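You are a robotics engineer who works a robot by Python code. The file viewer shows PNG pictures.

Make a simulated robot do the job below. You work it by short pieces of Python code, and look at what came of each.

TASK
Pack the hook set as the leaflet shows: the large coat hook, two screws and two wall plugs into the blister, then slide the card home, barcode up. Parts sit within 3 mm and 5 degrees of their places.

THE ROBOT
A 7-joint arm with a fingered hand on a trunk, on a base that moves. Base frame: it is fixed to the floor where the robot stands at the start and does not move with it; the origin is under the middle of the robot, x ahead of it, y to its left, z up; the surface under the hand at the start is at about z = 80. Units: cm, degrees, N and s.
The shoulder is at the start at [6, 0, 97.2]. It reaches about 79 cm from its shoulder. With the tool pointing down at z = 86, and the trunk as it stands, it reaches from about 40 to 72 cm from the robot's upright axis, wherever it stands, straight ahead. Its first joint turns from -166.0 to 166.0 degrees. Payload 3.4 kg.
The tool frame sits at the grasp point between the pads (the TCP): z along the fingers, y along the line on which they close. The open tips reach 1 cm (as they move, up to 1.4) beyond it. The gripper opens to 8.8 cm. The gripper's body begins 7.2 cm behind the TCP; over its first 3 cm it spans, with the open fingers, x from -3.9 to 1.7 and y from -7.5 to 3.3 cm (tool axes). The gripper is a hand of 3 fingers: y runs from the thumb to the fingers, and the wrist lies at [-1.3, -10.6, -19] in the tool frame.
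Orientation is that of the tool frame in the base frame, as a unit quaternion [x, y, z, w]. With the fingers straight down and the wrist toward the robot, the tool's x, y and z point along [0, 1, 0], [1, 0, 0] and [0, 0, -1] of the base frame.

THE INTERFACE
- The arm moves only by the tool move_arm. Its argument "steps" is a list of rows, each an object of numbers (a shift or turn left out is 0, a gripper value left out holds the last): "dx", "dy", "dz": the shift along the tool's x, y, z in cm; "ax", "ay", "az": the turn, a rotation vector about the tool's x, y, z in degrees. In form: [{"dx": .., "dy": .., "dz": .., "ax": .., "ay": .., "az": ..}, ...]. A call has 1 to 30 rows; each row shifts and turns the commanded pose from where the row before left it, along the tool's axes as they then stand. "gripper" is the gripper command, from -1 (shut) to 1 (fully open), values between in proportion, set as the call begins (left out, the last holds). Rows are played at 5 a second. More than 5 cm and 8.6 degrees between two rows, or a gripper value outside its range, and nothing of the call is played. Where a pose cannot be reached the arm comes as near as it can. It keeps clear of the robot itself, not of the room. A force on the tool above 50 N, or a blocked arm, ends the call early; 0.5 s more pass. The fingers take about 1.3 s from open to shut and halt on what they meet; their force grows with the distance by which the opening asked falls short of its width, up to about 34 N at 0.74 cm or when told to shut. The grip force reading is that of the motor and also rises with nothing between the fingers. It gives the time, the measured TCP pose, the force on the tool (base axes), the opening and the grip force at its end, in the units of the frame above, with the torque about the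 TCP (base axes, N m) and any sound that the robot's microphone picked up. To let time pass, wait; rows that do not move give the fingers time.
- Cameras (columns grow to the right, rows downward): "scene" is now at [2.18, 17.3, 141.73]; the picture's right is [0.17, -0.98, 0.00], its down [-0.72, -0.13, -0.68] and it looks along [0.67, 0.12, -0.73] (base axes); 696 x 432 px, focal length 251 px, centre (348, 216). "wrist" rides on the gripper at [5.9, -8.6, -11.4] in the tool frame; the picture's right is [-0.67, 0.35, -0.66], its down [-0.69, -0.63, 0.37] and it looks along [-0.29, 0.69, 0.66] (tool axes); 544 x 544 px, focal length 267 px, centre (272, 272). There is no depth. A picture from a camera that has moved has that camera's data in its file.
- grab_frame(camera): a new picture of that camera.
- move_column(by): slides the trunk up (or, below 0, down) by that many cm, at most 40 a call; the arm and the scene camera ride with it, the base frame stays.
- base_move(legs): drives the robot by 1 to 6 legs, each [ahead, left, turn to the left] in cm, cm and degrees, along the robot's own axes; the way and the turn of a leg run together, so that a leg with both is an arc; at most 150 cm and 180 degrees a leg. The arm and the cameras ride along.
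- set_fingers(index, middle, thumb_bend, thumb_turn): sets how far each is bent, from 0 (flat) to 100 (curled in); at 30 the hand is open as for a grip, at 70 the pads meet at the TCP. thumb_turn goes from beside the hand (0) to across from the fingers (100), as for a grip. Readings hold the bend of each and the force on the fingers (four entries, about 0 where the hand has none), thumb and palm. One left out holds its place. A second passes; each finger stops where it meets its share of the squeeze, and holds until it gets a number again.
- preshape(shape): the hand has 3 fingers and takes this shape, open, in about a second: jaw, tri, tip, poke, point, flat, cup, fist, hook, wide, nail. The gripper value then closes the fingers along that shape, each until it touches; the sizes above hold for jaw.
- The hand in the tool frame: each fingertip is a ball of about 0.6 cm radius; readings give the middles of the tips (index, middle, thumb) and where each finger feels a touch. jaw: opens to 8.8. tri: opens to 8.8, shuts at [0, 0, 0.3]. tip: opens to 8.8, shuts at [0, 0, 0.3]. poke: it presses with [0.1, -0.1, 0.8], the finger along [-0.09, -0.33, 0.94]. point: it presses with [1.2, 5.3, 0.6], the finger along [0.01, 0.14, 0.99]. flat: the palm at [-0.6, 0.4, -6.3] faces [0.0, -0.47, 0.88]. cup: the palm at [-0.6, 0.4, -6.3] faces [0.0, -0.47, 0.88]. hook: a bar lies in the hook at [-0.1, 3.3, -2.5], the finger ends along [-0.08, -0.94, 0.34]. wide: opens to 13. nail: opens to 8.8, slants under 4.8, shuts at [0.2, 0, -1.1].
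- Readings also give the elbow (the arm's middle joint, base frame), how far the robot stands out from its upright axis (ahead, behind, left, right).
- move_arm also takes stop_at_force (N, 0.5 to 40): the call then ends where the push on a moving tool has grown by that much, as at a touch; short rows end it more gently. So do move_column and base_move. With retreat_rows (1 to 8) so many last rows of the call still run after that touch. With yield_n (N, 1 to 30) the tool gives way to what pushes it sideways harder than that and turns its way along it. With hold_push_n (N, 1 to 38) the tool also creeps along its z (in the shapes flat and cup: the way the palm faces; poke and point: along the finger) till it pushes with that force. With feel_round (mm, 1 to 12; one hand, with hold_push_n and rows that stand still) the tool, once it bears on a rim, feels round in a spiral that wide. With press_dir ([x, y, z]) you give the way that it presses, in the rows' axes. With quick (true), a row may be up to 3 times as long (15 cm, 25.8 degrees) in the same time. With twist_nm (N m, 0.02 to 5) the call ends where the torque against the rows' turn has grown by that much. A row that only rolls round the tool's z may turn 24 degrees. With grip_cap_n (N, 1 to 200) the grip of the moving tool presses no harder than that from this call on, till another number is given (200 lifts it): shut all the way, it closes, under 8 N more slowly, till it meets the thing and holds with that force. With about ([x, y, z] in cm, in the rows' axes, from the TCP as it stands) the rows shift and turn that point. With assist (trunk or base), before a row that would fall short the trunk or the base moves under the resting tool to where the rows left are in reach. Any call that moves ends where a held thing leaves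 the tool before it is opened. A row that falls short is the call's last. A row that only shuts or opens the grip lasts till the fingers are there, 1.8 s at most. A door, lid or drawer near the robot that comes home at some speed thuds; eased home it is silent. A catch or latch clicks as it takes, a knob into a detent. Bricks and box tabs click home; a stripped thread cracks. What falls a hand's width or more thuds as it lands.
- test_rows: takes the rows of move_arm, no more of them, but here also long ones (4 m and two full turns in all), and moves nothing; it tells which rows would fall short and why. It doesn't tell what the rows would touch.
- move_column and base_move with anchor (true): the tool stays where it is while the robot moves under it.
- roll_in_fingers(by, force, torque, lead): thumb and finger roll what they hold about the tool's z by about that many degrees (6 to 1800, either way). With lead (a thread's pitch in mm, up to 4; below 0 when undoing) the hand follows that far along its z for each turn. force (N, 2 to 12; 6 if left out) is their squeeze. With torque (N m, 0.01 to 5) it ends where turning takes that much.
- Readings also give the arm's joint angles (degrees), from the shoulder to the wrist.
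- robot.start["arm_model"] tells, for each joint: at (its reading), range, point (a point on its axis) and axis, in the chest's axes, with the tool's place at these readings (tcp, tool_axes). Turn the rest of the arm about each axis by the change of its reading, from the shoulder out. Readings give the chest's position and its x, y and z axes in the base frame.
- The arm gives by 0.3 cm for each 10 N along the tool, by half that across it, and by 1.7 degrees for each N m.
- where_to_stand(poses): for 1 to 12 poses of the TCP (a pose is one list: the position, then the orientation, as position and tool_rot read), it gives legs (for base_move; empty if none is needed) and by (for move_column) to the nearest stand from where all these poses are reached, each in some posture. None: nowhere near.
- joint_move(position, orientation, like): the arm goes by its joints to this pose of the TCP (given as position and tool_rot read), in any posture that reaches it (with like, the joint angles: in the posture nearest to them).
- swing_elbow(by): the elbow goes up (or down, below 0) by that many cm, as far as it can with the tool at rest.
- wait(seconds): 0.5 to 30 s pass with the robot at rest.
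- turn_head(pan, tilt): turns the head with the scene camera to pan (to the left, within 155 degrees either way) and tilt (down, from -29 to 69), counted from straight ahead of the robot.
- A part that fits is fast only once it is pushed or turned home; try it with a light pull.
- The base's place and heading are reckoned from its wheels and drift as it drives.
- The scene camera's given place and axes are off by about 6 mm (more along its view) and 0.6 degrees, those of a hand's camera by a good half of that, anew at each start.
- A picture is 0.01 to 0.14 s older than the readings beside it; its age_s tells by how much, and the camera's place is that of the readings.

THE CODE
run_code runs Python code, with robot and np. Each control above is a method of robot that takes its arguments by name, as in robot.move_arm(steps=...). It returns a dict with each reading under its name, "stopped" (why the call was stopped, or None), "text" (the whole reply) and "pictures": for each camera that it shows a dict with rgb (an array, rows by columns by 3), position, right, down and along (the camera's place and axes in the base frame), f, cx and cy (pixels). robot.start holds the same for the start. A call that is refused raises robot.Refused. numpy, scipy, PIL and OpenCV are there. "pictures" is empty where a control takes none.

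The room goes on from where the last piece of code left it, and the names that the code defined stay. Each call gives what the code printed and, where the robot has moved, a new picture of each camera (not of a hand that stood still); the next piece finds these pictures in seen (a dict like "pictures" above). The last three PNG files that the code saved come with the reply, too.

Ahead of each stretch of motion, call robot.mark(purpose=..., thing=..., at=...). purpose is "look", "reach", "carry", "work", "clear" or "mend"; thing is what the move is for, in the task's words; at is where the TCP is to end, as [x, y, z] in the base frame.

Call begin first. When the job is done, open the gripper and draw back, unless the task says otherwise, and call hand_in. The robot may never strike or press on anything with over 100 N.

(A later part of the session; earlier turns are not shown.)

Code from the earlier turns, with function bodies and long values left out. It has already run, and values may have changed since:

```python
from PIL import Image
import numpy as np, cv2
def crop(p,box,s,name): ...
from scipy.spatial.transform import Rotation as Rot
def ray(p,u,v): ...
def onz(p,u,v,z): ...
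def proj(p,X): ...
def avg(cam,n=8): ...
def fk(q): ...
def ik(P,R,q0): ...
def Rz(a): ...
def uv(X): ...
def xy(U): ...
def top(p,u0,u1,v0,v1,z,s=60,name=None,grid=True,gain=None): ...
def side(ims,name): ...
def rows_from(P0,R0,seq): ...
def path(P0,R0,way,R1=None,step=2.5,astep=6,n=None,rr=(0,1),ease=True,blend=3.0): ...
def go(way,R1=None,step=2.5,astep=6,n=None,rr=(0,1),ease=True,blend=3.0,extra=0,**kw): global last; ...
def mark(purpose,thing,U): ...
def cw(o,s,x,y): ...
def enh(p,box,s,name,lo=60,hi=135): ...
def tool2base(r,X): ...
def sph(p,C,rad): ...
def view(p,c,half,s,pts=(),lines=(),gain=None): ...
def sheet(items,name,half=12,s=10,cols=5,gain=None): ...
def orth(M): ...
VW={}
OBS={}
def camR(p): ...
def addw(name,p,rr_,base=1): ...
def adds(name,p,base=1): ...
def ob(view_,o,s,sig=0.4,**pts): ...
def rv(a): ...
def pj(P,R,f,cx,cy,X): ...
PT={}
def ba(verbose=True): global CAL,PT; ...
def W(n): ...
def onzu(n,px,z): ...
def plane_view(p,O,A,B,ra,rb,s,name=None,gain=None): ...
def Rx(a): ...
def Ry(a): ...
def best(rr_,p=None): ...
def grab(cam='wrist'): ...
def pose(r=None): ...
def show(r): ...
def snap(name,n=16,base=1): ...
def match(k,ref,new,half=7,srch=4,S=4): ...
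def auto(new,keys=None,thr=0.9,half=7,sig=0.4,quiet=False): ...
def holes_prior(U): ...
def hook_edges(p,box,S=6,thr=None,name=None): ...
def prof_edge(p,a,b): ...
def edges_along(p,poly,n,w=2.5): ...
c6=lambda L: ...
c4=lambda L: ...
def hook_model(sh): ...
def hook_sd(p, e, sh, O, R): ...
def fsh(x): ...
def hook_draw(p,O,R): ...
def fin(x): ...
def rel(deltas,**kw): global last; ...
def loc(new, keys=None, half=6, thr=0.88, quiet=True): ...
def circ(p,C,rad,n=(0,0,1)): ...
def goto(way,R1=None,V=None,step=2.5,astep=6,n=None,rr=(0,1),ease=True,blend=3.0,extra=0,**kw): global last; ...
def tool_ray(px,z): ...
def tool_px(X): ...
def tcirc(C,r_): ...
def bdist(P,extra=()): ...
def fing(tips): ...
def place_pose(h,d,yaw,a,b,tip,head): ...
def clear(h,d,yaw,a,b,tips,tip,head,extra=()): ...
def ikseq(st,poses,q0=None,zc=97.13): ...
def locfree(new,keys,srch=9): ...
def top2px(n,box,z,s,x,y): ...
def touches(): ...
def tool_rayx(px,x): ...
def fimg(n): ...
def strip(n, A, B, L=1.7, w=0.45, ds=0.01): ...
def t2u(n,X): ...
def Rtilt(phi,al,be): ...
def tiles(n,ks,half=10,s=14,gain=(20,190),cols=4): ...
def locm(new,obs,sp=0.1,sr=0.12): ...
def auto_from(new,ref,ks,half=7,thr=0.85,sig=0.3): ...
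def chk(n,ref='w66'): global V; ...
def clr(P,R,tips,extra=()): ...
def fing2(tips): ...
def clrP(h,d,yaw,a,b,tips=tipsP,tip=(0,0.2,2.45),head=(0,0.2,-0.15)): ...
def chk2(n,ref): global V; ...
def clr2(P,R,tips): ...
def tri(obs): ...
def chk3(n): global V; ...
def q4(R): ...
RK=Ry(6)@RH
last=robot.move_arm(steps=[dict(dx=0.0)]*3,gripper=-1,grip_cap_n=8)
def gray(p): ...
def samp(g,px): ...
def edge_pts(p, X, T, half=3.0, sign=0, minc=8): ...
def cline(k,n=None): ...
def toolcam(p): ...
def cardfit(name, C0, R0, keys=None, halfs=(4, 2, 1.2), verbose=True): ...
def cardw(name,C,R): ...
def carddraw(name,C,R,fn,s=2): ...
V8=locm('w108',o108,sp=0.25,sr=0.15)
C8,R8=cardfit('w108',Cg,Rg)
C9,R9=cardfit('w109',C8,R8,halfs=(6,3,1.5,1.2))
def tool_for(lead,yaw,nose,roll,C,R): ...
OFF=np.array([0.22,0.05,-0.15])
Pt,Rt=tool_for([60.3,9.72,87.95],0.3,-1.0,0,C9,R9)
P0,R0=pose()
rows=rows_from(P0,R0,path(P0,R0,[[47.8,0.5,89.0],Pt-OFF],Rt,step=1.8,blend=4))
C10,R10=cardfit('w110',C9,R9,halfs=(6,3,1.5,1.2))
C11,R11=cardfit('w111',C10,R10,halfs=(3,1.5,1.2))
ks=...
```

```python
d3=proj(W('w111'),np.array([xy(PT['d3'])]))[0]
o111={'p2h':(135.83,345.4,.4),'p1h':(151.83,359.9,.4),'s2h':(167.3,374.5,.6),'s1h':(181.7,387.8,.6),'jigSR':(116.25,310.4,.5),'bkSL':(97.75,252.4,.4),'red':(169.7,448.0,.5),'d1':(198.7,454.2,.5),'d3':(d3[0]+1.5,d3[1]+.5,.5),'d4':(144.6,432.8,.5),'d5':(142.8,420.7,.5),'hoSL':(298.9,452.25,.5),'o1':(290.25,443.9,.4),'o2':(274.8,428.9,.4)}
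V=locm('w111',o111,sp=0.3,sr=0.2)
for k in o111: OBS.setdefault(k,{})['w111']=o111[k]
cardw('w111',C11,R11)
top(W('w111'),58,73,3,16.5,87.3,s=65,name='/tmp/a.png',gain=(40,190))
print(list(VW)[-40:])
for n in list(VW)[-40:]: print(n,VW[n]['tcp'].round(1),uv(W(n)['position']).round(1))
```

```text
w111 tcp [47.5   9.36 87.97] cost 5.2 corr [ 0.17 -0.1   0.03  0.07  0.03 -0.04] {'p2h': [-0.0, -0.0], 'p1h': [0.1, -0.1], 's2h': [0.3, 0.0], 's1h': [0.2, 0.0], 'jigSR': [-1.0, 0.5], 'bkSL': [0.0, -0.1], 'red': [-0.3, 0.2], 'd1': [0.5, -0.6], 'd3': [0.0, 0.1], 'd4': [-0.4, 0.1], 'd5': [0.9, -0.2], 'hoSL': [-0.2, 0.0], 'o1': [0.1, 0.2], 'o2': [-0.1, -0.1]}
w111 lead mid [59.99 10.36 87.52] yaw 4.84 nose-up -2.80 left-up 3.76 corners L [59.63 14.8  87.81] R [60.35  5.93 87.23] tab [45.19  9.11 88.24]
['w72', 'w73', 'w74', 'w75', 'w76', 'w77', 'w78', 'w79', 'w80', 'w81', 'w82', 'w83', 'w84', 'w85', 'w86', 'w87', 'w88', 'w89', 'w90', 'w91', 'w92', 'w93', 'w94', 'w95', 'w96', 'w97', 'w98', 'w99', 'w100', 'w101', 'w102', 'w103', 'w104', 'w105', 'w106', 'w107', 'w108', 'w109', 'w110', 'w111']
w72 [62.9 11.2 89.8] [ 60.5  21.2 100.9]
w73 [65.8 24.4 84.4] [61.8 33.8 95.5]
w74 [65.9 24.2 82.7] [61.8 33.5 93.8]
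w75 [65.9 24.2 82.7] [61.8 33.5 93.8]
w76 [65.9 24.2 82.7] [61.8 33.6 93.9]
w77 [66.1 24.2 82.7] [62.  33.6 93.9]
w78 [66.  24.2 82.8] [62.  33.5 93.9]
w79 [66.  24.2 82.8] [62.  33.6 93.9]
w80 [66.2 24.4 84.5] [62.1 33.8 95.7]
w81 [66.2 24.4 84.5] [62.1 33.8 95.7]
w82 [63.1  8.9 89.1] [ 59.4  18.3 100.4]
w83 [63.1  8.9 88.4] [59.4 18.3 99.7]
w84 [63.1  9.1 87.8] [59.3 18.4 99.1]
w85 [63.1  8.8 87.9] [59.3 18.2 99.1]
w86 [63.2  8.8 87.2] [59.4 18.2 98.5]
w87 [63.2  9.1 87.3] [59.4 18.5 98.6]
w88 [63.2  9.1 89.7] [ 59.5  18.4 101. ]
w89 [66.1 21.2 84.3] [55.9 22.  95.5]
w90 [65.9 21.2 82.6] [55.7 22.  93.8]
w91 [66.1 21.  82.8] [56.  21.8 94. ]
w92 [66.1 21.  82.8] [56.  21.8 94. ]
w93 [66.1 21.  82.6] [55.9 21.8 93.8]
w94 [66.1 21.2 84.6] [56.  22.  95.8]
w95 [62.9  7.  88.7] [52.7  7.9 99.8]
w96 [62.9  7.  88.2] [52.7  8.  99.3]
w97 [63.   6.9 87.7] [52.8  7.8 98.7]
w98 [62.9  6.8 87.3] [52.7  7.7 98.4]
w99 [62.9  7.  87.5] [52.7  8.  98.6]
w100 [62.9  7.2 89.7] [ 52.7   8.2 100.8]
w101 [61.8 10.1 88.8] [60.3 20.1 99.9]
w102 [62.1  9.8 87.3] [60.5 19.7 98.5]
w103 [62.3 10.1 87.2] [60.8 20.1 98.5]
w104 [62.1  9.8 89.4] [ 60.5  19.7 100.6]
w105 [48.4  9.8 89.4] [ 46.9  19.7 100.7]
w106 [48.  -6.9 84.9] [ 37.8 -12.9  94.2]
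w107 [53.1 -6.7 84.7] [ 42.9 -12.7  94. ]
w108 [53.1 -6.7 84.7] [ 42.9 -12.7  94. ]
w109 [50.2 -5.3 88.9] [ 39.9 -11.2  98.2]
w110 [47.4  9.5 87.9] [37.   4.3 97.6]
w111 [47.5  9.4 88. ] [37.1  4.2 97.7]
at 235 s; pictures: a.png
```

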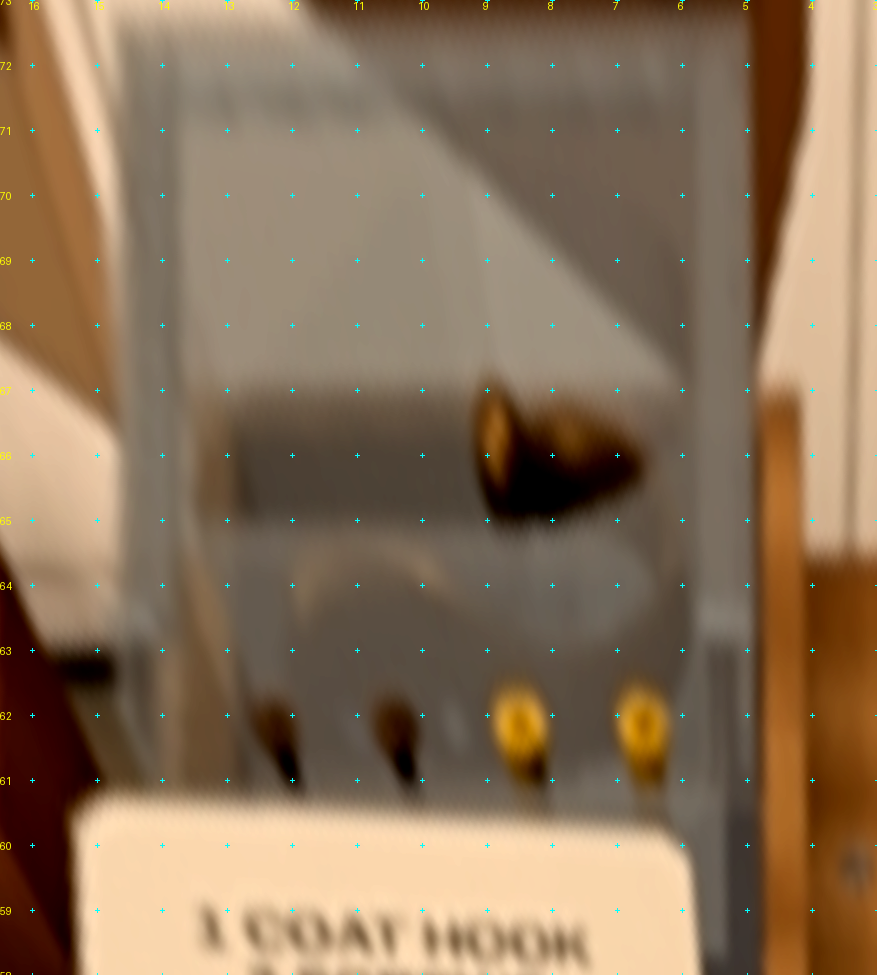

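```python
ims=[top(W(n),59.5,66,3.5,16,87.3,s=55,gain=(40,190)) for n in ['w89','w94','w100','w105','w104','w88']]
im=Image.new('RGB',(ims[0].width*2,ims[0].height*3))
for i,t in enumerate(ims): im.paste(t,(t.width*(i%2),t.height*(i//2)))
im.save('/tmp/a.png')
c=proj(W('w105'),np.array([xy([63,9.75,87])]))[0];view(W('w105'),c,90,6,gain=(30,190)).save('/tmp/b.png')
c=proj(W('w109'),np.array([xy([65,9.75,87])]))[0];view(W('w109'),c,70,8,gain=(30,190)).save('/tmp/c.png')
```

```text
at 235 s; pictures: a.png, b.png, c.png
```

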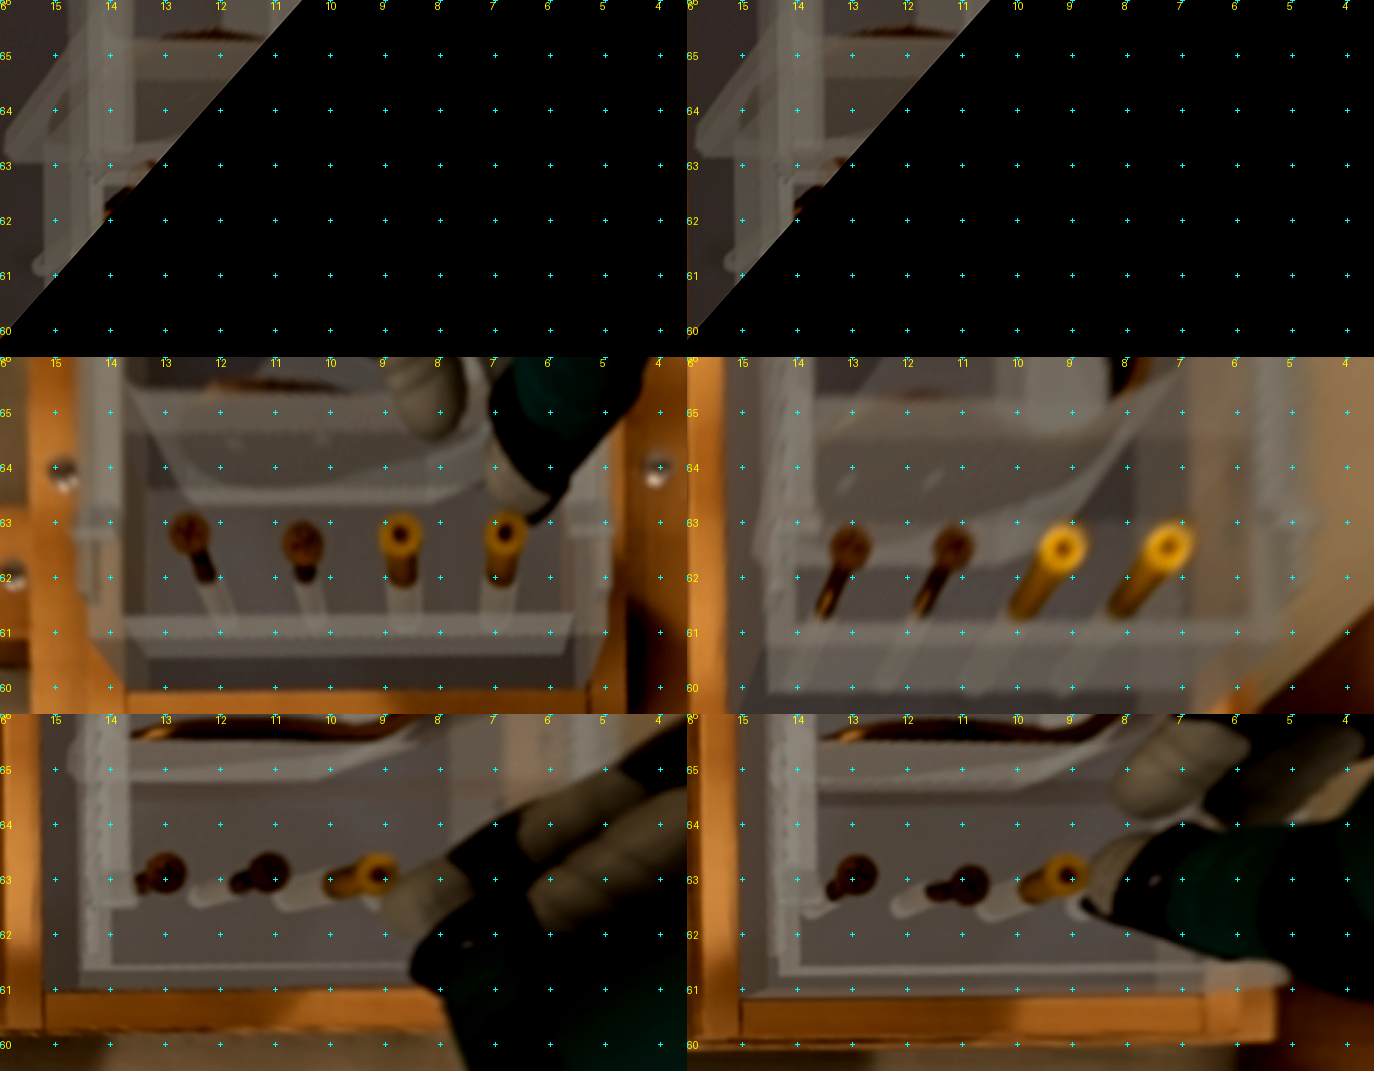

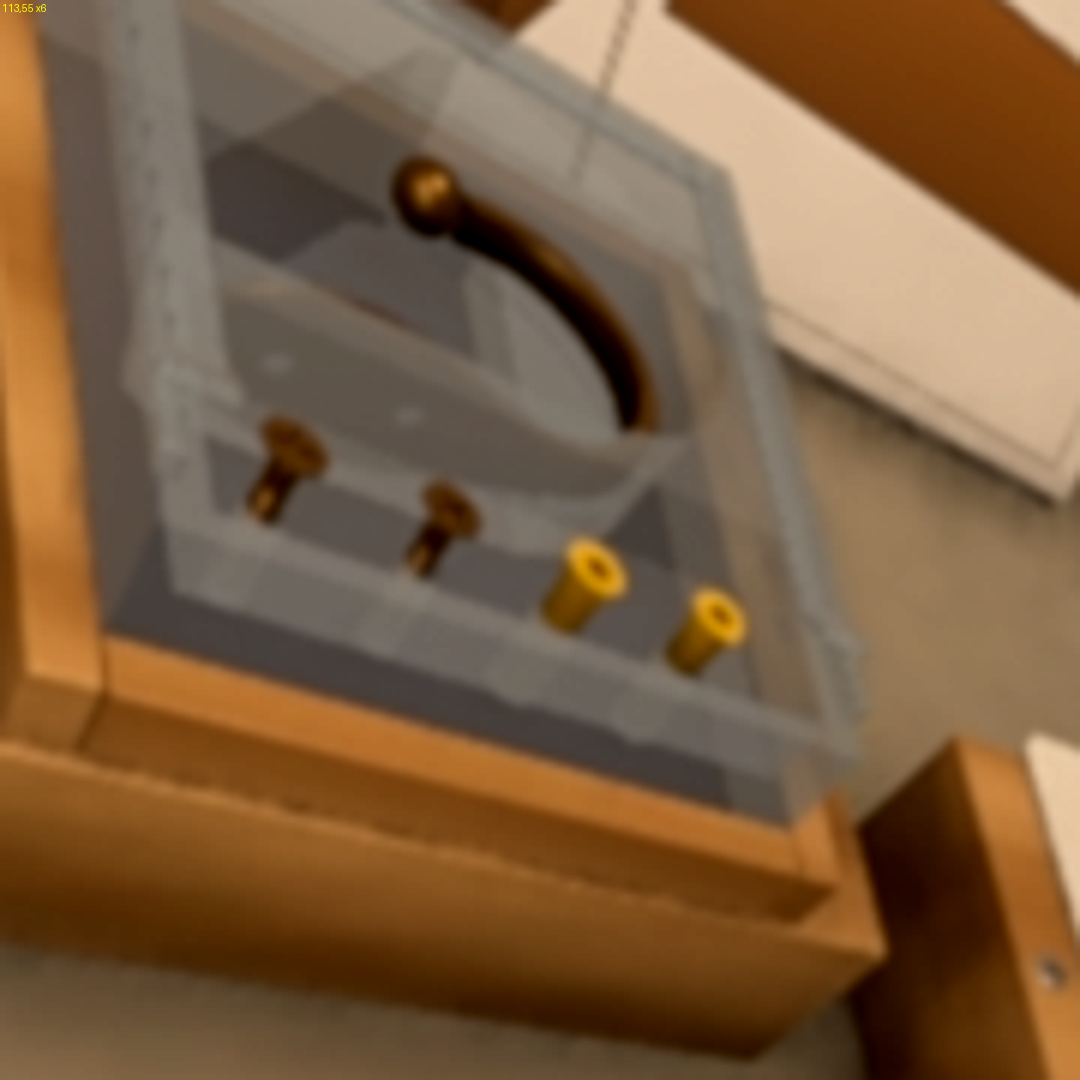

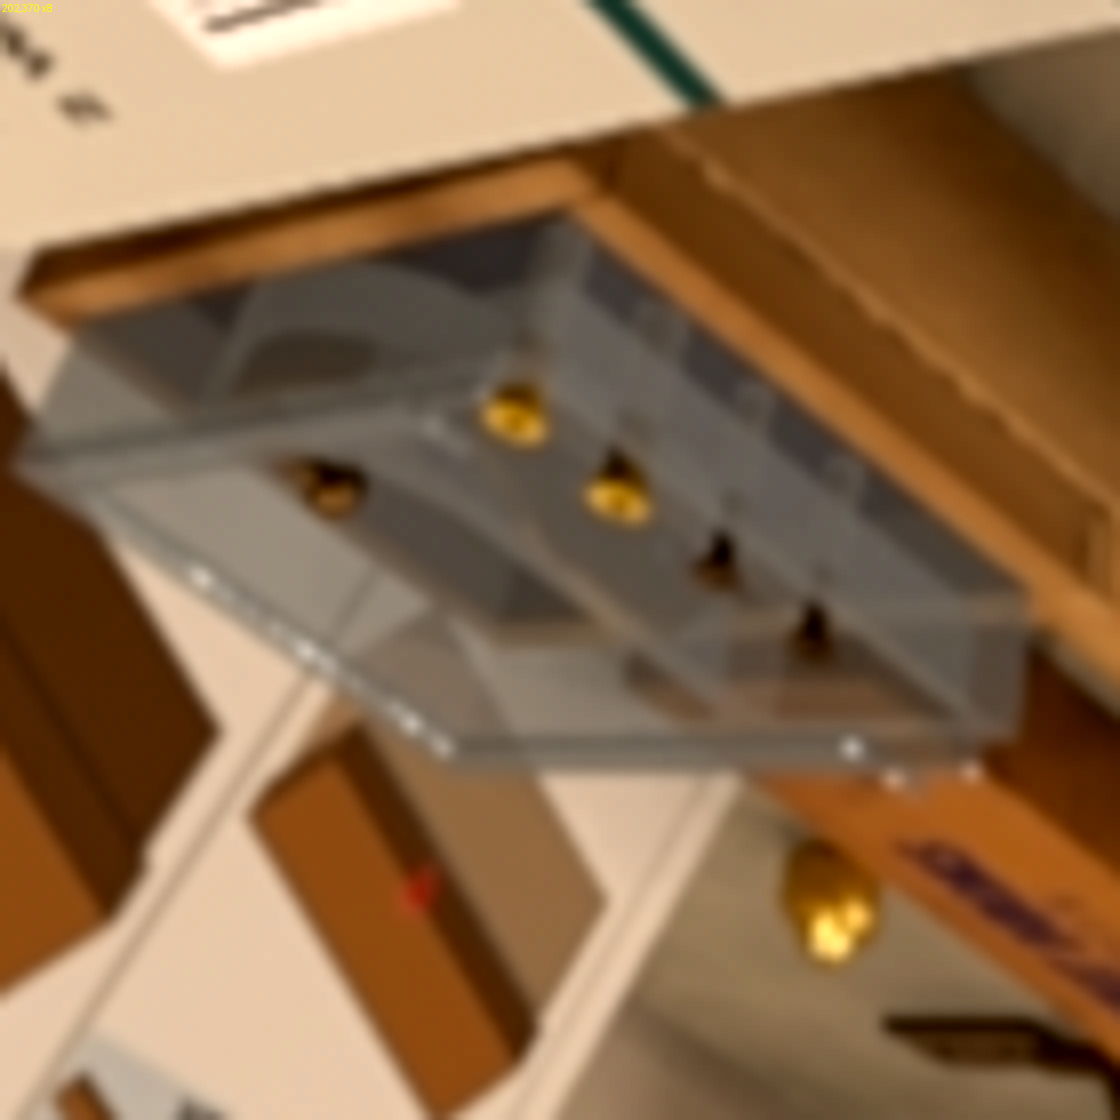

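```python
Pt,Rt=tool_for([60.75,9.74,87.65],0.3,-1.5,0,C11,R11);print(Pt,Rot.from_matrix(Rt@RK.T).as_rotvec(degrees=True))
mark('carry','card',Pt)
goto([Pt],Rt,V=V,n=5,extra=2)
def cardlook(name,ref,C,R,keys=None,halfs=(6,3,1.5,1.2),lk=None):
    snap(name,16)
    # start from the same offset as the reference view
    lk=lk or [k for k in o111]
    for k in lk:
        if ref not in OBS[k]: OBS[k][ref]=(*proj(W(ref),np.array([xy(PT[k])]))[0],0.5)
    ob=auto_from(name,ref,lk,half=6,thr=0.93,sig=0.4)
    V=locm(name,ob,sp=0.3,sr=0.2)
    for k in ob: OBS[k][name]=ob[k]
    C2,R2=cardfit(name,C,R,keys=keys,halfs=halfs);cardw(name,C2,R2);carddraw(name,C2,R2,'/tmp/a.png')
    print('in hand',C2.round(2),'turned by',Rot.from_matrix(R.T@R2).as_rotvec(degrees=True).round(2));return V,C2,R2
V,C12,R12=cardlook('w112','w111',C11,R11)
top(W('w112'),56,73,3,16.5,87.3,s=55,name='/tmp/b.png',gain=(40,190))
```

```text
[48.2101917   9.72101485 87.81102332] [-9.32105718 -2.22187466 -3.82109029]
t 236.5 uvz [48.15  9.94 87.78] rot vs down [ 120.   -15.5 -128.4] F [-1.5 -0.5 -0.2] T [0.04, 0.0, 0.01] gap 0.0 grip 8.1 stopped None
  tips [[0.63, 0.57, 0.27], [-0.73, 0.33, 0.41], [0.02, -0.52, 0.22]] ff [3.6, 3.8, 0.1, 0.1, 7.2, 0.0] q [5.6, 7.9, -14.5, 137.1, 154.9, 16.4, 8.2] chest z 97.02
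  >> mean force: [0.22, 0.04, 0.13]
  >> touch: [[0.78, 0.13, 0.33], [-0.53, -0.02, 0.31], [-0.01, -0.04, 0.21]]
w112 tcp [48.21  9.83 87.81] cost 4.3 corr [ 0.09 -0.09  0.04  0.01  0.02 -0.07] {'red': [-0.3, 0.1], 'd1': [0.5, -0.7], 'd3': [0.0, 0.2], 'd4': [-0.4, 0.1], 'd5': [0.8, -0.0], 'hoSL': [-0.2, 0.1], 'o1': [0.1, 0.1], 'o2': [0.0, -0.3]}
w112 n 111 {'lead': -0.01, 'tab': 0.17, 'tabL': 0.14, 'strF': -0.07, 'strN': 0.0, 'strFL': -0.25, 'strNL': -0.05, 'labF': -0.06, 'left': -0.03, 'leftN': 0.03, 'right': 0.07, 'labL': -0.0, 'labR': -0.09}
w112 lead mid [60.75  9.06 87.71] yaw -3.30 nose-up -1.31 left-up -3.44 corners L [61.   13.5  87.45] R [60.5   4.61 87.98] tab [45.91  9.91 88.05]
in hand [-0.2  -0.7  12.54] turned by [-2.84 -0.17 -3.25]
at 237 s; pictures: scene, wrist, a.png, b.png
```

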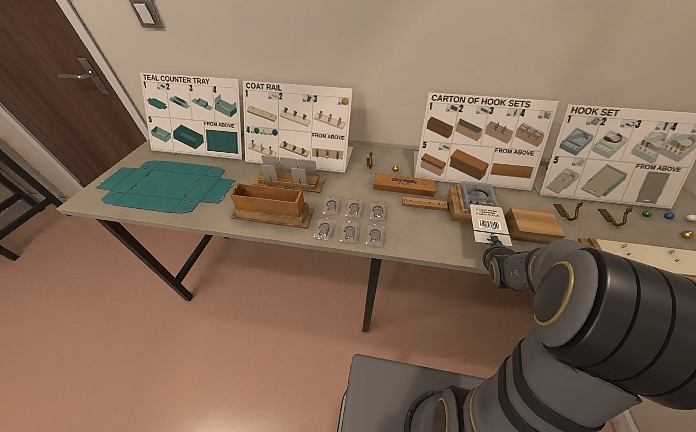

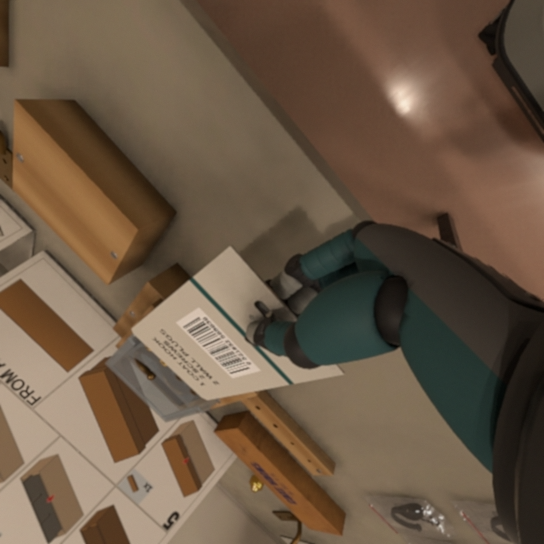

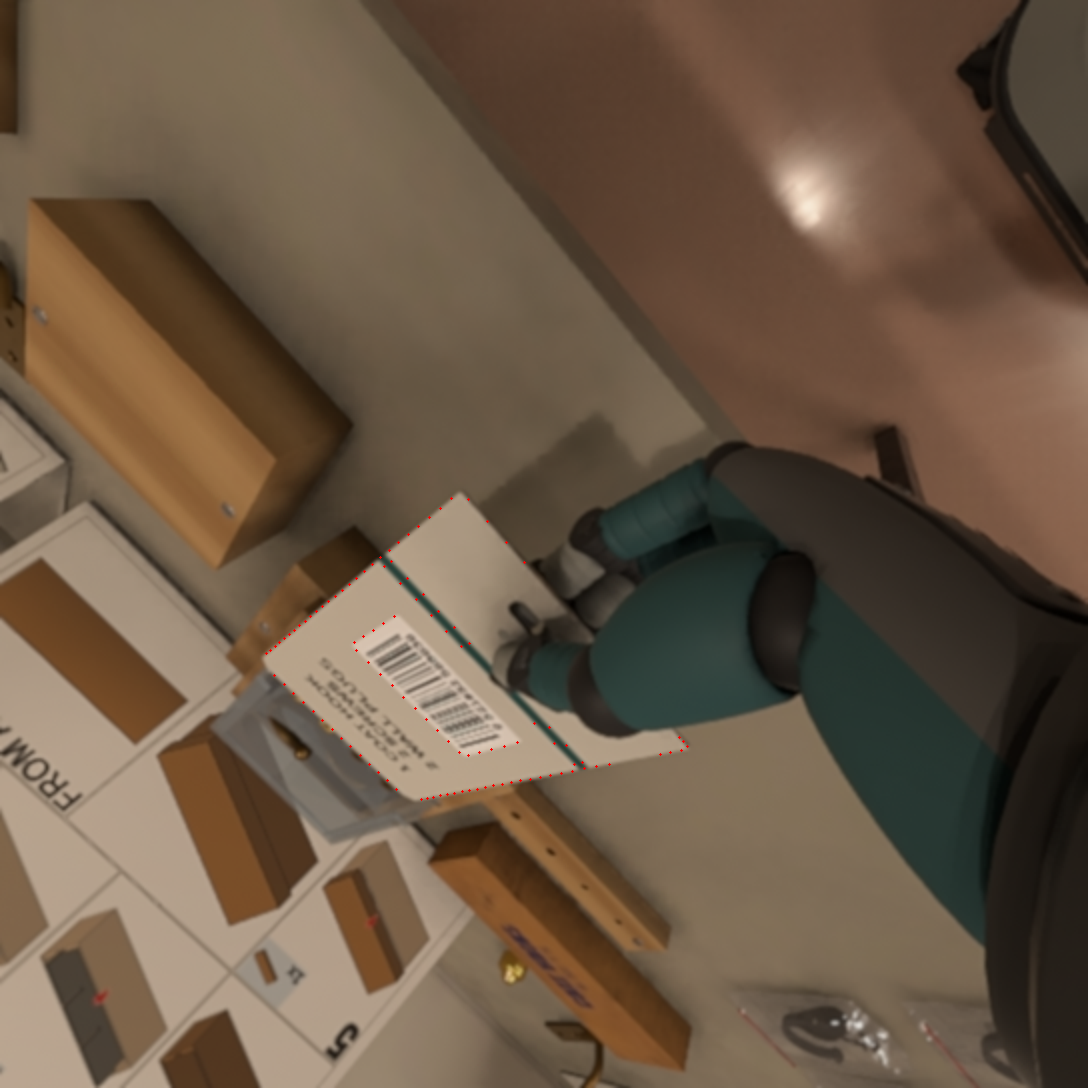

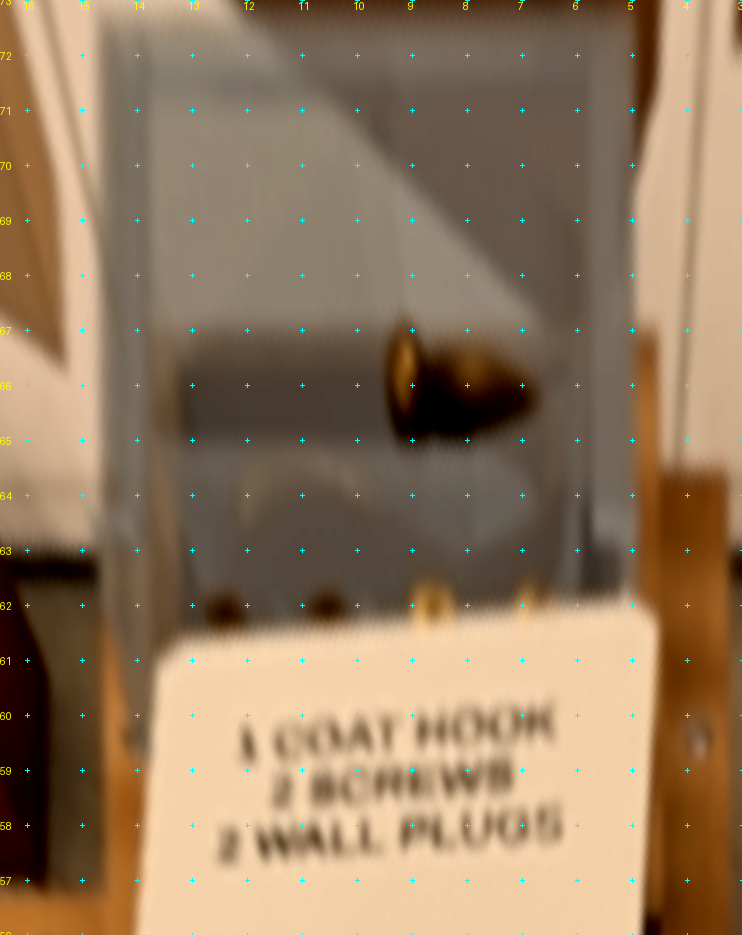

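```python
ims=[view(W(n),(300,315),60,5,gain=(0,150)) for n in ['w108','w109','w110','w112']]
im=Image.new('RGB',(1200,1200))
for i,t in enumerate(ims): im.paste(t,(600*(i%2),600*(i//2)))
im.save('/tmp/a.png')
g=[gray(W(n)) for n in ['w109','w110','w112']]
d=np.stack(g,-1)[255:375,240:360];Image.fromarray(np.clip(d*2,0,255).astype(np.uint8)).resize((960,960),Image.BICUBIC).save('/tmp/b.png')
print(last['text'])
```

```text
clock: 236.5
position: [43.56, 22.61, 87.7]
tool_rot: [0.599, -0.414, 0.48, -0.49]
wrist_force: [-1.3, -0.9, -0.2]
mean force: [0.22, 0.04, 0.13]
torque: [0.04, 0.0, 0.01]
finger_gap: 0.0
grasp_force: 8.1
shape: tri
bend: [70.0, 70.0, 70.0, 100.0]
finger forces: [3.6, 3.8, 0.1, 0.1, 7.2, 0.0]
fingertips: [[0.63, 0.57, 0.27], [-0.73, 0.33, 0.41], [0.02, -0.52, 0.22]]
touch: [[0.78, 0.13, 0.33], [-0.53, -0.02, 0.31], [-0.01, -0.04, 0.21]]
joint angles: [5.6, 7.9, -14.5, 137.1, 154.9, 16.4, 8.2]
elbow: [4.4, 24.55, 122.48]
joints allow a turn about the tool's z of: [0.0, 0.0]
trunk travel left (down, up): [-44.5, 14.5]
robot x, y, heading: [-8.01, 22.4, 15.8]
stands out: [51.2, 26.2, 25.3, 27.4]
chest position: [-8.35, 22.5, 97.02]
chest axes: [[0.9619, 0.2734, 0.0004], [-0.2734, 0.9619, -0.0004], [-0.0005, 0.0003, 1.0]]
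head pan, tilt: [10.0, 47.1]
at 237 s; pictures: a.png, b.png
```

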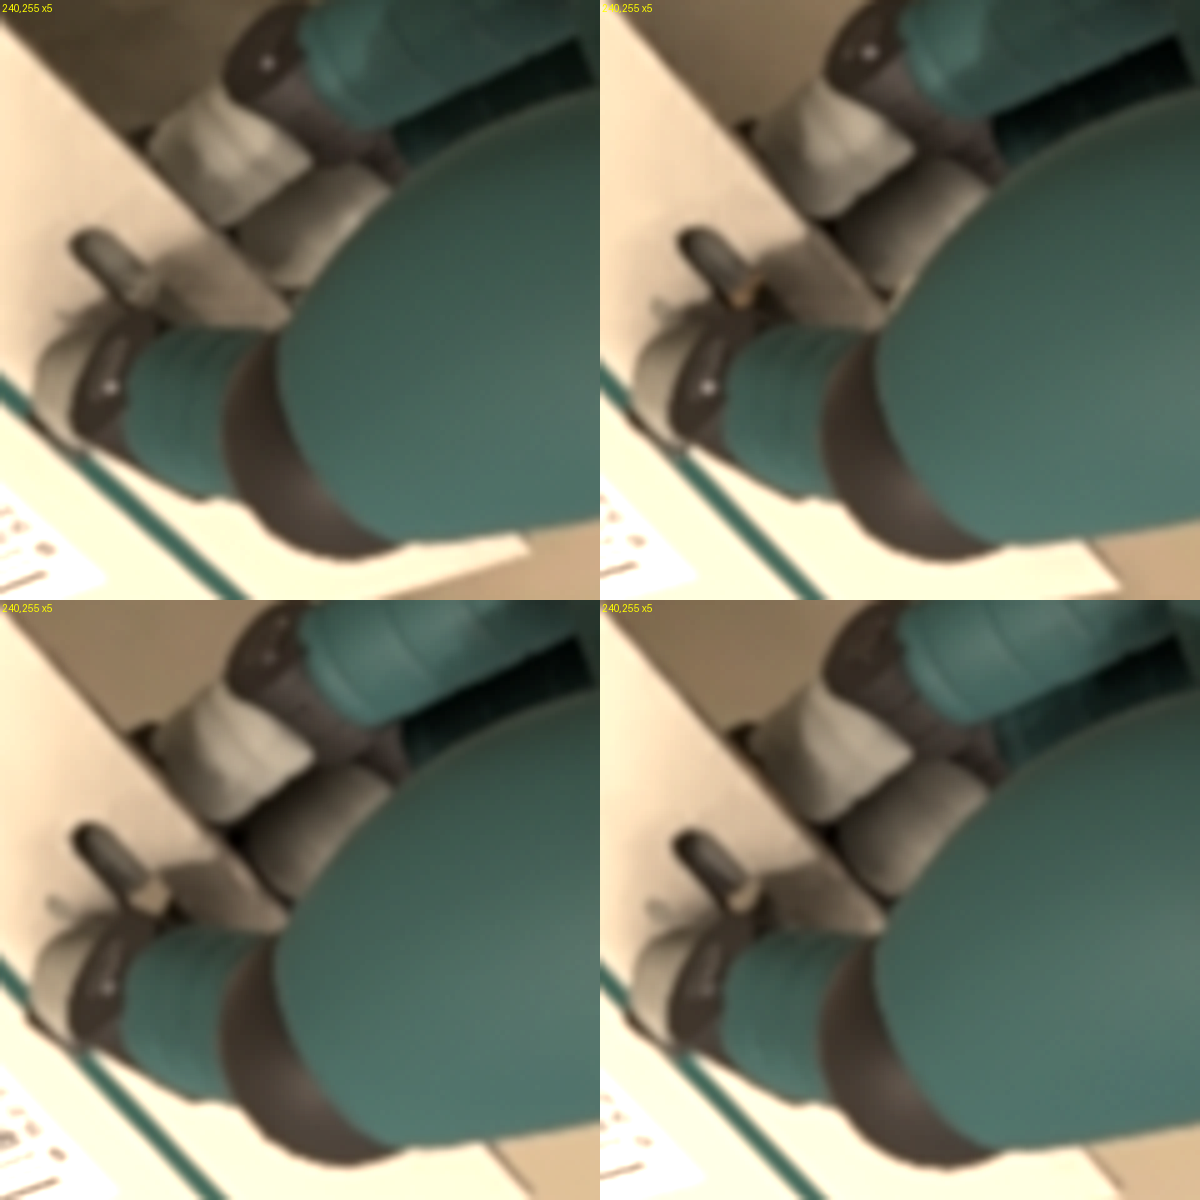

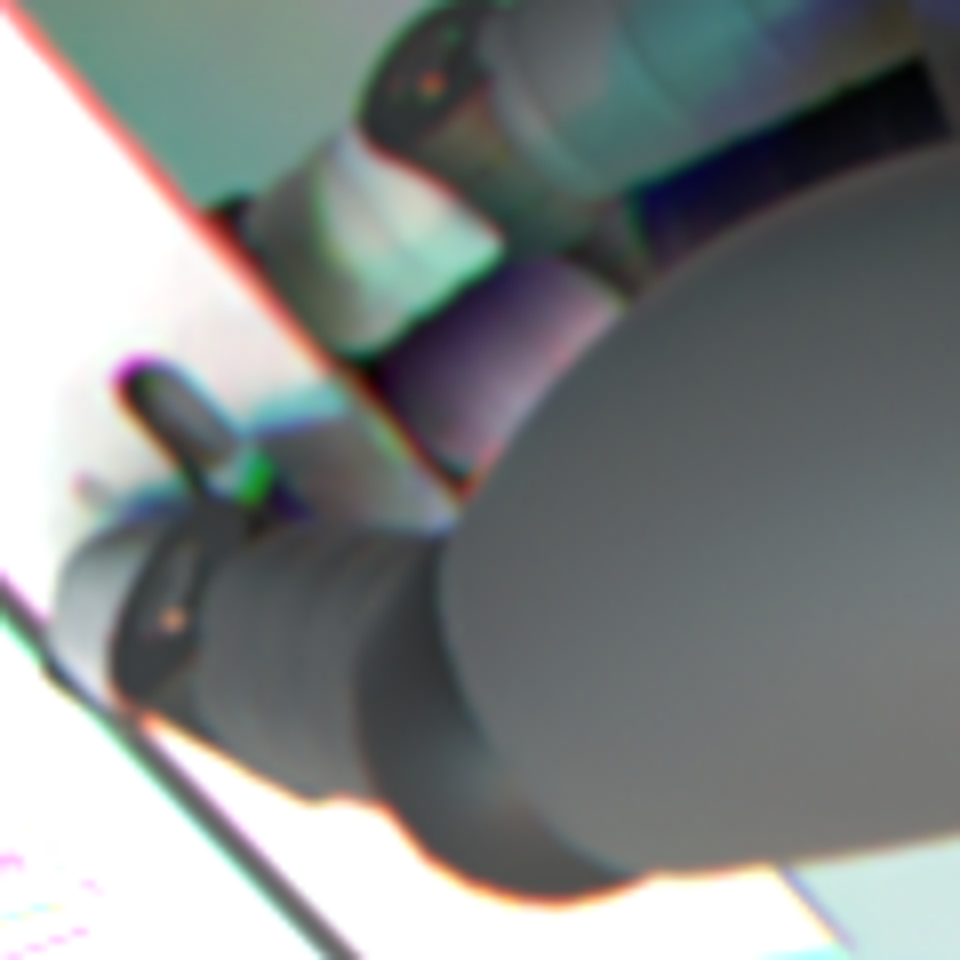

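```python
Cc,Rc=C12,R12
for i in range(4):
    last=robot.wait(seconds=0.5)
    nm=f'w113_{i}';snap(nm,4)
    Cn,Rn=cardfit(nm,Cc,Rc,halfs=(6,3,1.5,1.2),verbose=False)
    print(last['clock'],Cn.round(2),Rot.from_matrix(R12.T@Rn).as_rotvec(degrees=True).round(2),last['fingertips'],last['finger forces'],last['grasp_force'])
    Cc,Rc=Cn,Rn
```

```text
237.0 [-0.17 -0.7  12.54] [-0.11 -0.01 -0.09] [[0.79, 0.46, 0.31], [-0.73, 0.33, 0.41], [0.02, -0.52, 0.22]] [3.6, 3.8, 0.0, 0.1, 7.3, 0.0] 8.3
237.5 [-0.18 -0.7  12.54] [-0.1  -0.01 -0.09] [[0.79, 0.46, 0.31], [-0.73, 0.33, 0.41], [0.02, -0.52, 0.22]] [3.6, 3.8, 0.0, 0.0, 7.4, 0.0] 8.2
238.0 [-0.18 -0.7  12.54] [-0.11 -0.01 -0.09] [[0.79, 0.46, 0.31], [-0.73, 0.33, 0.41], [0.02, -0.52, 0.22]] [3.7, 3.8, 0.1, 0.1, 7.3, 0.1] 7.9
238.6 [-0.17 -0.7  12.54] [-0.1  -0.01 -0.08] [[0.79, 0.46, 0.31], [-0.73, 0.33, 0.41], [0.02, -0.52, 0.22]] [3.6, 3.8, 0.0, 0.1, 7.3, 0.0] 7.5
at 239 s; pictures: scene, wrist
```

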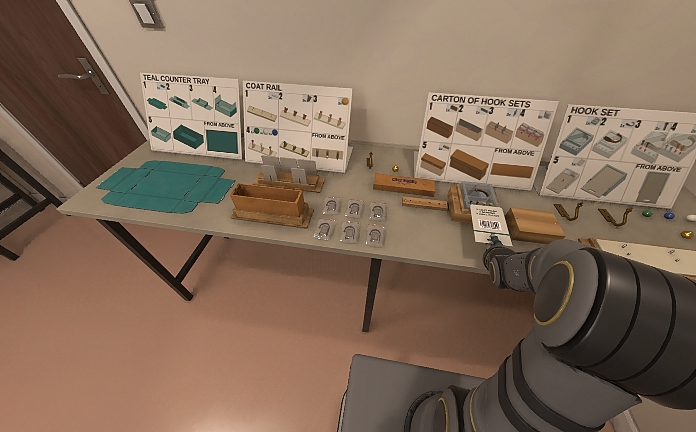

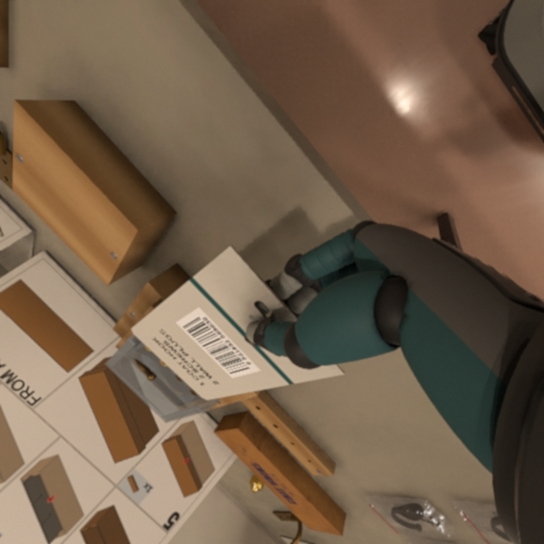

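```python
C12,R12=Cc,Rc
Pt,Rt=tool_for([61.25,9.74,87.62],0.1,-1.5,-0.2,C12,R12);print(Pt,Rot.from_matrix(Rt@RK.T).as_rotvec(degrees=True))
mark('carry','card',Pt)
goto([Pt],Rt,V=V,n=9,extra=1)
for k in o111:
    if 'w112' not in OBS[k] and k in('p2h','p1h','s2h','s1h','jigSR'): pass
LK=['bkSL','red','d1','d3','d4','d5','hoSL','o1','o2']
V,C14,R14=cardlook('w114','w111',C12,R12,lk=LK)
top(W('w114'),56,73,3,16.5,87.3,s=55,name='/tmp/b.png',gain=(40,190))
```

```text
[48.69007429  9.78532372 87.75969175] [-6.43802837 -2.17785626 -0.81019019]
t 240.8 uvz [48.58  9.9  87.9 ] rot vs down [ 120.4   -7.6 -128.7] F [ 0.3 -0.2 -0.2] T [0.01, 0.03, -0.01] gap 0.0 grip 8.0 stopped None
  tips [[0.79, 0.46, 0.31], [-0.73, 0.33, 0.41], [0.02, -0.52, 0.22]] ff [3.5, 3.8, 0.0, 0.0, 7.3, 0.0] q [14.4, 8.7, -9.1, 134.9, 129.1, 18.3, 30.9] chest z 97.02
  >> touch: [[0.79, 0.21, 0.24], [-0.47, -0.05, 0.26], [-0.01, -0.08, 0.21]]
w114 tcp [48.65  9.78 87.9 ] cost 4.6 corr [ 0.1  -0.1   0.    0.01 -0.02 -0.04] {'red': [-0.3, 0.2], 'd1': [0.4, -0.7], 'd3': [-0.0, 0.1], 'd4': [-0.4, 0.1], 'd5': [0.8, -0.1], 'hoSL': [-0.2, -0.1], 'o1': [0.3, 0.2], 'o2': [-0.1, -0.1]}
w114 n 111 {'lead': -0.0, 'tab': 0.19, 'tabL': 0.21, 'strF': -0.06, 'strN': 0.0, 'strFL': -0.22, 'strNL': -0.05, 'labF': -0.05, 'left': -0.1, 'leftN': 0.09, 'right': 0.06, 'labL': 0.04, 'labR': -0.1}
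w114 lead mid [61.2   9.73 87.76] yaw 0.13 nose-up -1.53 left-up 0.04 corners L [61.19 14.19 87.76] R [61.21  5.27 87.75] tab [46.33  9.7  88.16]
in hand [-0.14 -0.7  12.53] turned by [-0.13  0.02 -0.15]
at 241 s; pictures: scene, wrist, a.png, b.png
```

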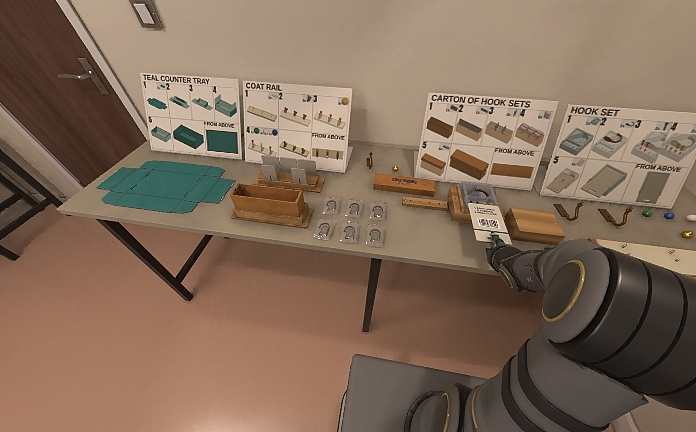

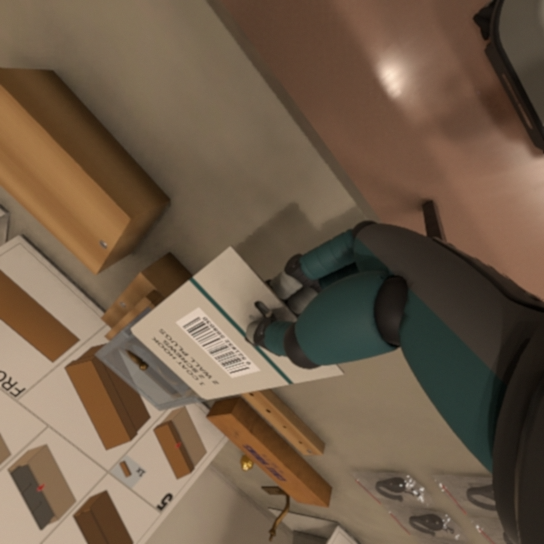

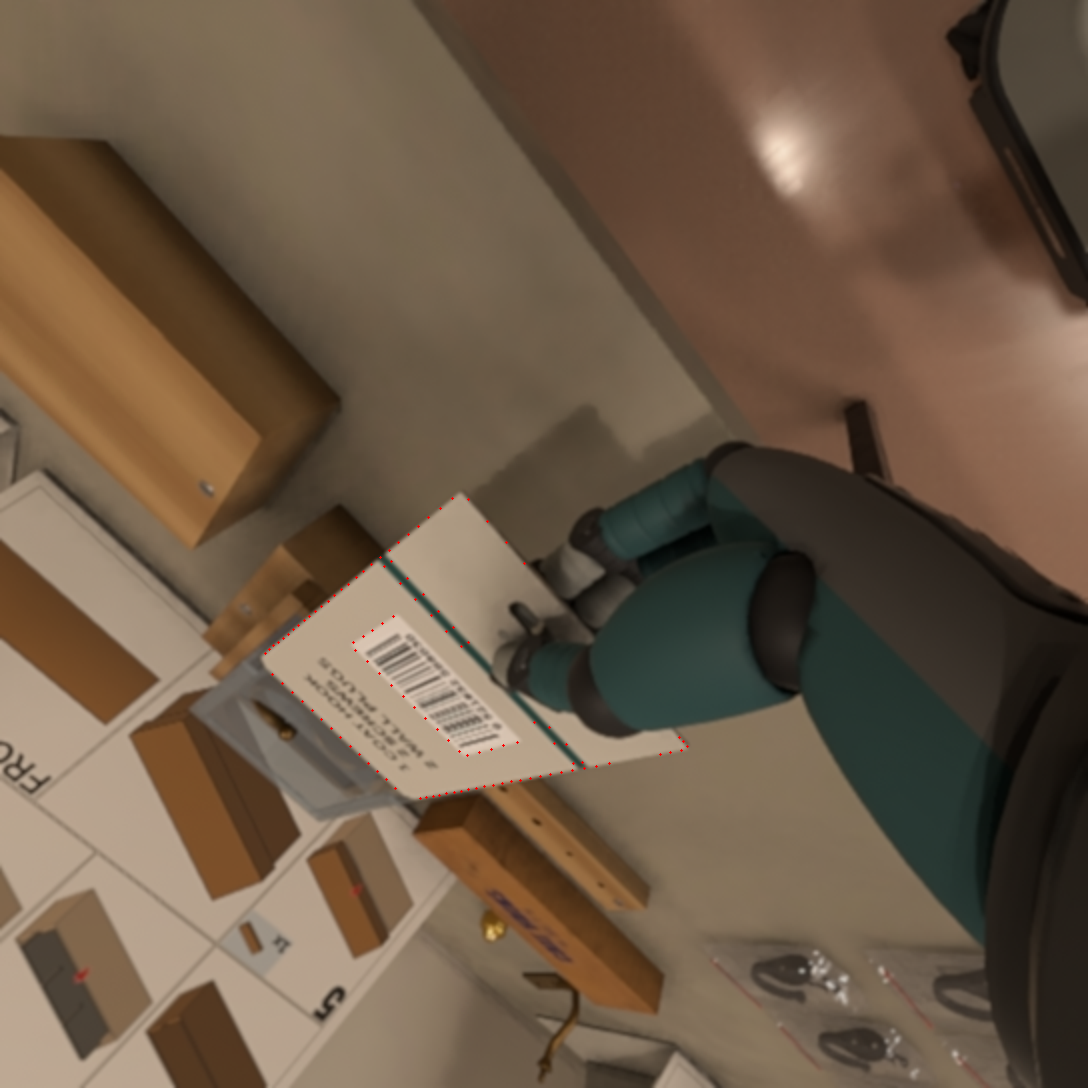

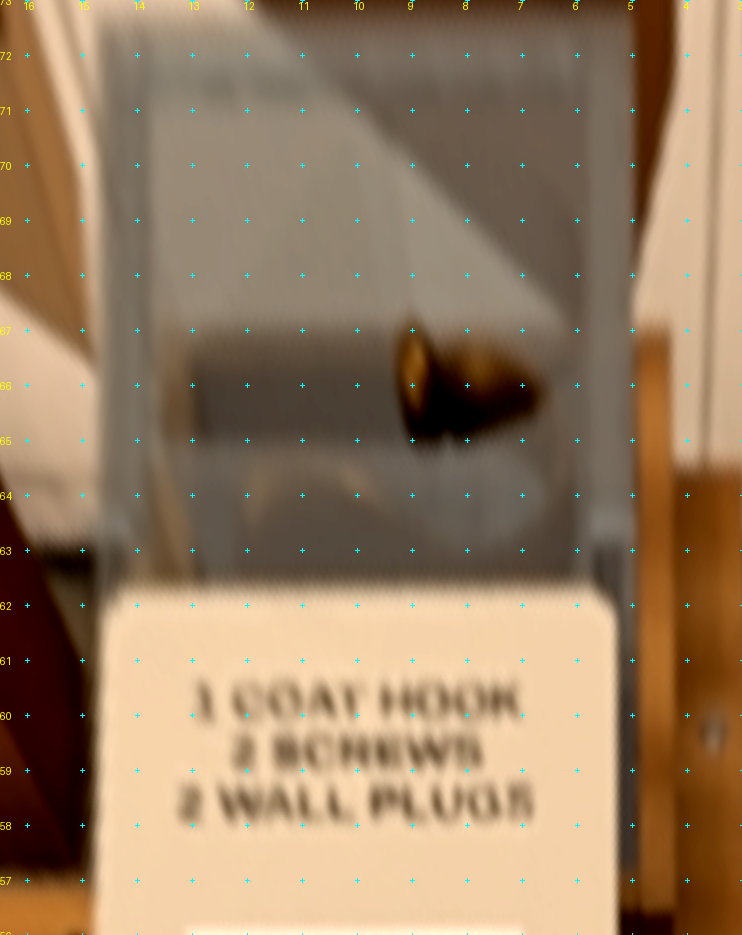

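```python
Pt,Rt=tool_for([61.85,9.73,87.2],0.2,-1.5,0,C14,R14);print(Pt-V['tcp'])
mark('carry','card',Pt)
goto([Pt],Rt,V=V,n=5,extra=1)
V,C15,R15=cardlook('w115','w111',C14,R14,lk=LK)
top(W('w115'),56,73,3,16.5,87.3,s=55,name='/tmp/b.png',gain=(40,190))
```

```text
[ 0.65437772 -0.0162466  -0.56542567]
t 242.1 uvz [49.29 10.03 87.31] rot vs down [ 120.4   -7.4 -128.6] F [ 0.2  0.9 -0.4] T [0.02, -0.01, 0.02] gap 0.0 grip 8.5 stopped None
  tips [[0.79, 0.46, 0.31], [-0.73, 0.33, 0.41], [0.02, -0.52, 0.22]] ff [3.7, 3.7, 0.0, 0.1, 7.3, 0.0] q [13.5, 10.9, -9.4, 133.5, 132.1, 18.8, 28.6] chest z 97.02
  >> touch: [[0.76, 0.26, 0.25], [-0.53, -0.04, 0.31], [0.02, -0.09, 0.15]]
w115 tcp [49.4   9.85 87.29] cost 4.1 corr [ 0.16 -0.15 -0.02  0.01  0.02 -0.07] {'red': [-0.2, 0.2], 'd1': [0.4, -0.6], 'd3': [-0.0, 0.2], 'd4': [-0.6, 0.1], 'd5': [0.8, -0.1], 'hoSL': [-0.1, 0.0], 'o1': [0.1, 0.1], 'o2': [0.0, -0.1]}
w115 n 111 {'lead': 0.01, 'tab': 0.26, 'tabL': 0.28, 'strF': -0.05, 'strN': -0.01, 'strFL': -0.21, 'strNL': -0.03, 'labF': -0.07, 'left': -0.08, 'leftN': 0.03, 'right': 0.06, 'labL': 0.06, 'labR': -0.11}
w115 lead mid [61.95  9.7  87.35] yaw -0.32 nose-up -0.61 left-up 0.02 corners L [61.98 14.16 87.35] R [61.93  5.24 87.35] tab [47.08  9.79 87.51]
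in hand [-0.   -0.89 12.52] turned by [-0.01 -0.91 -0.54]
at 242 s; pictures: scene, wrist, a.png, b.png
```

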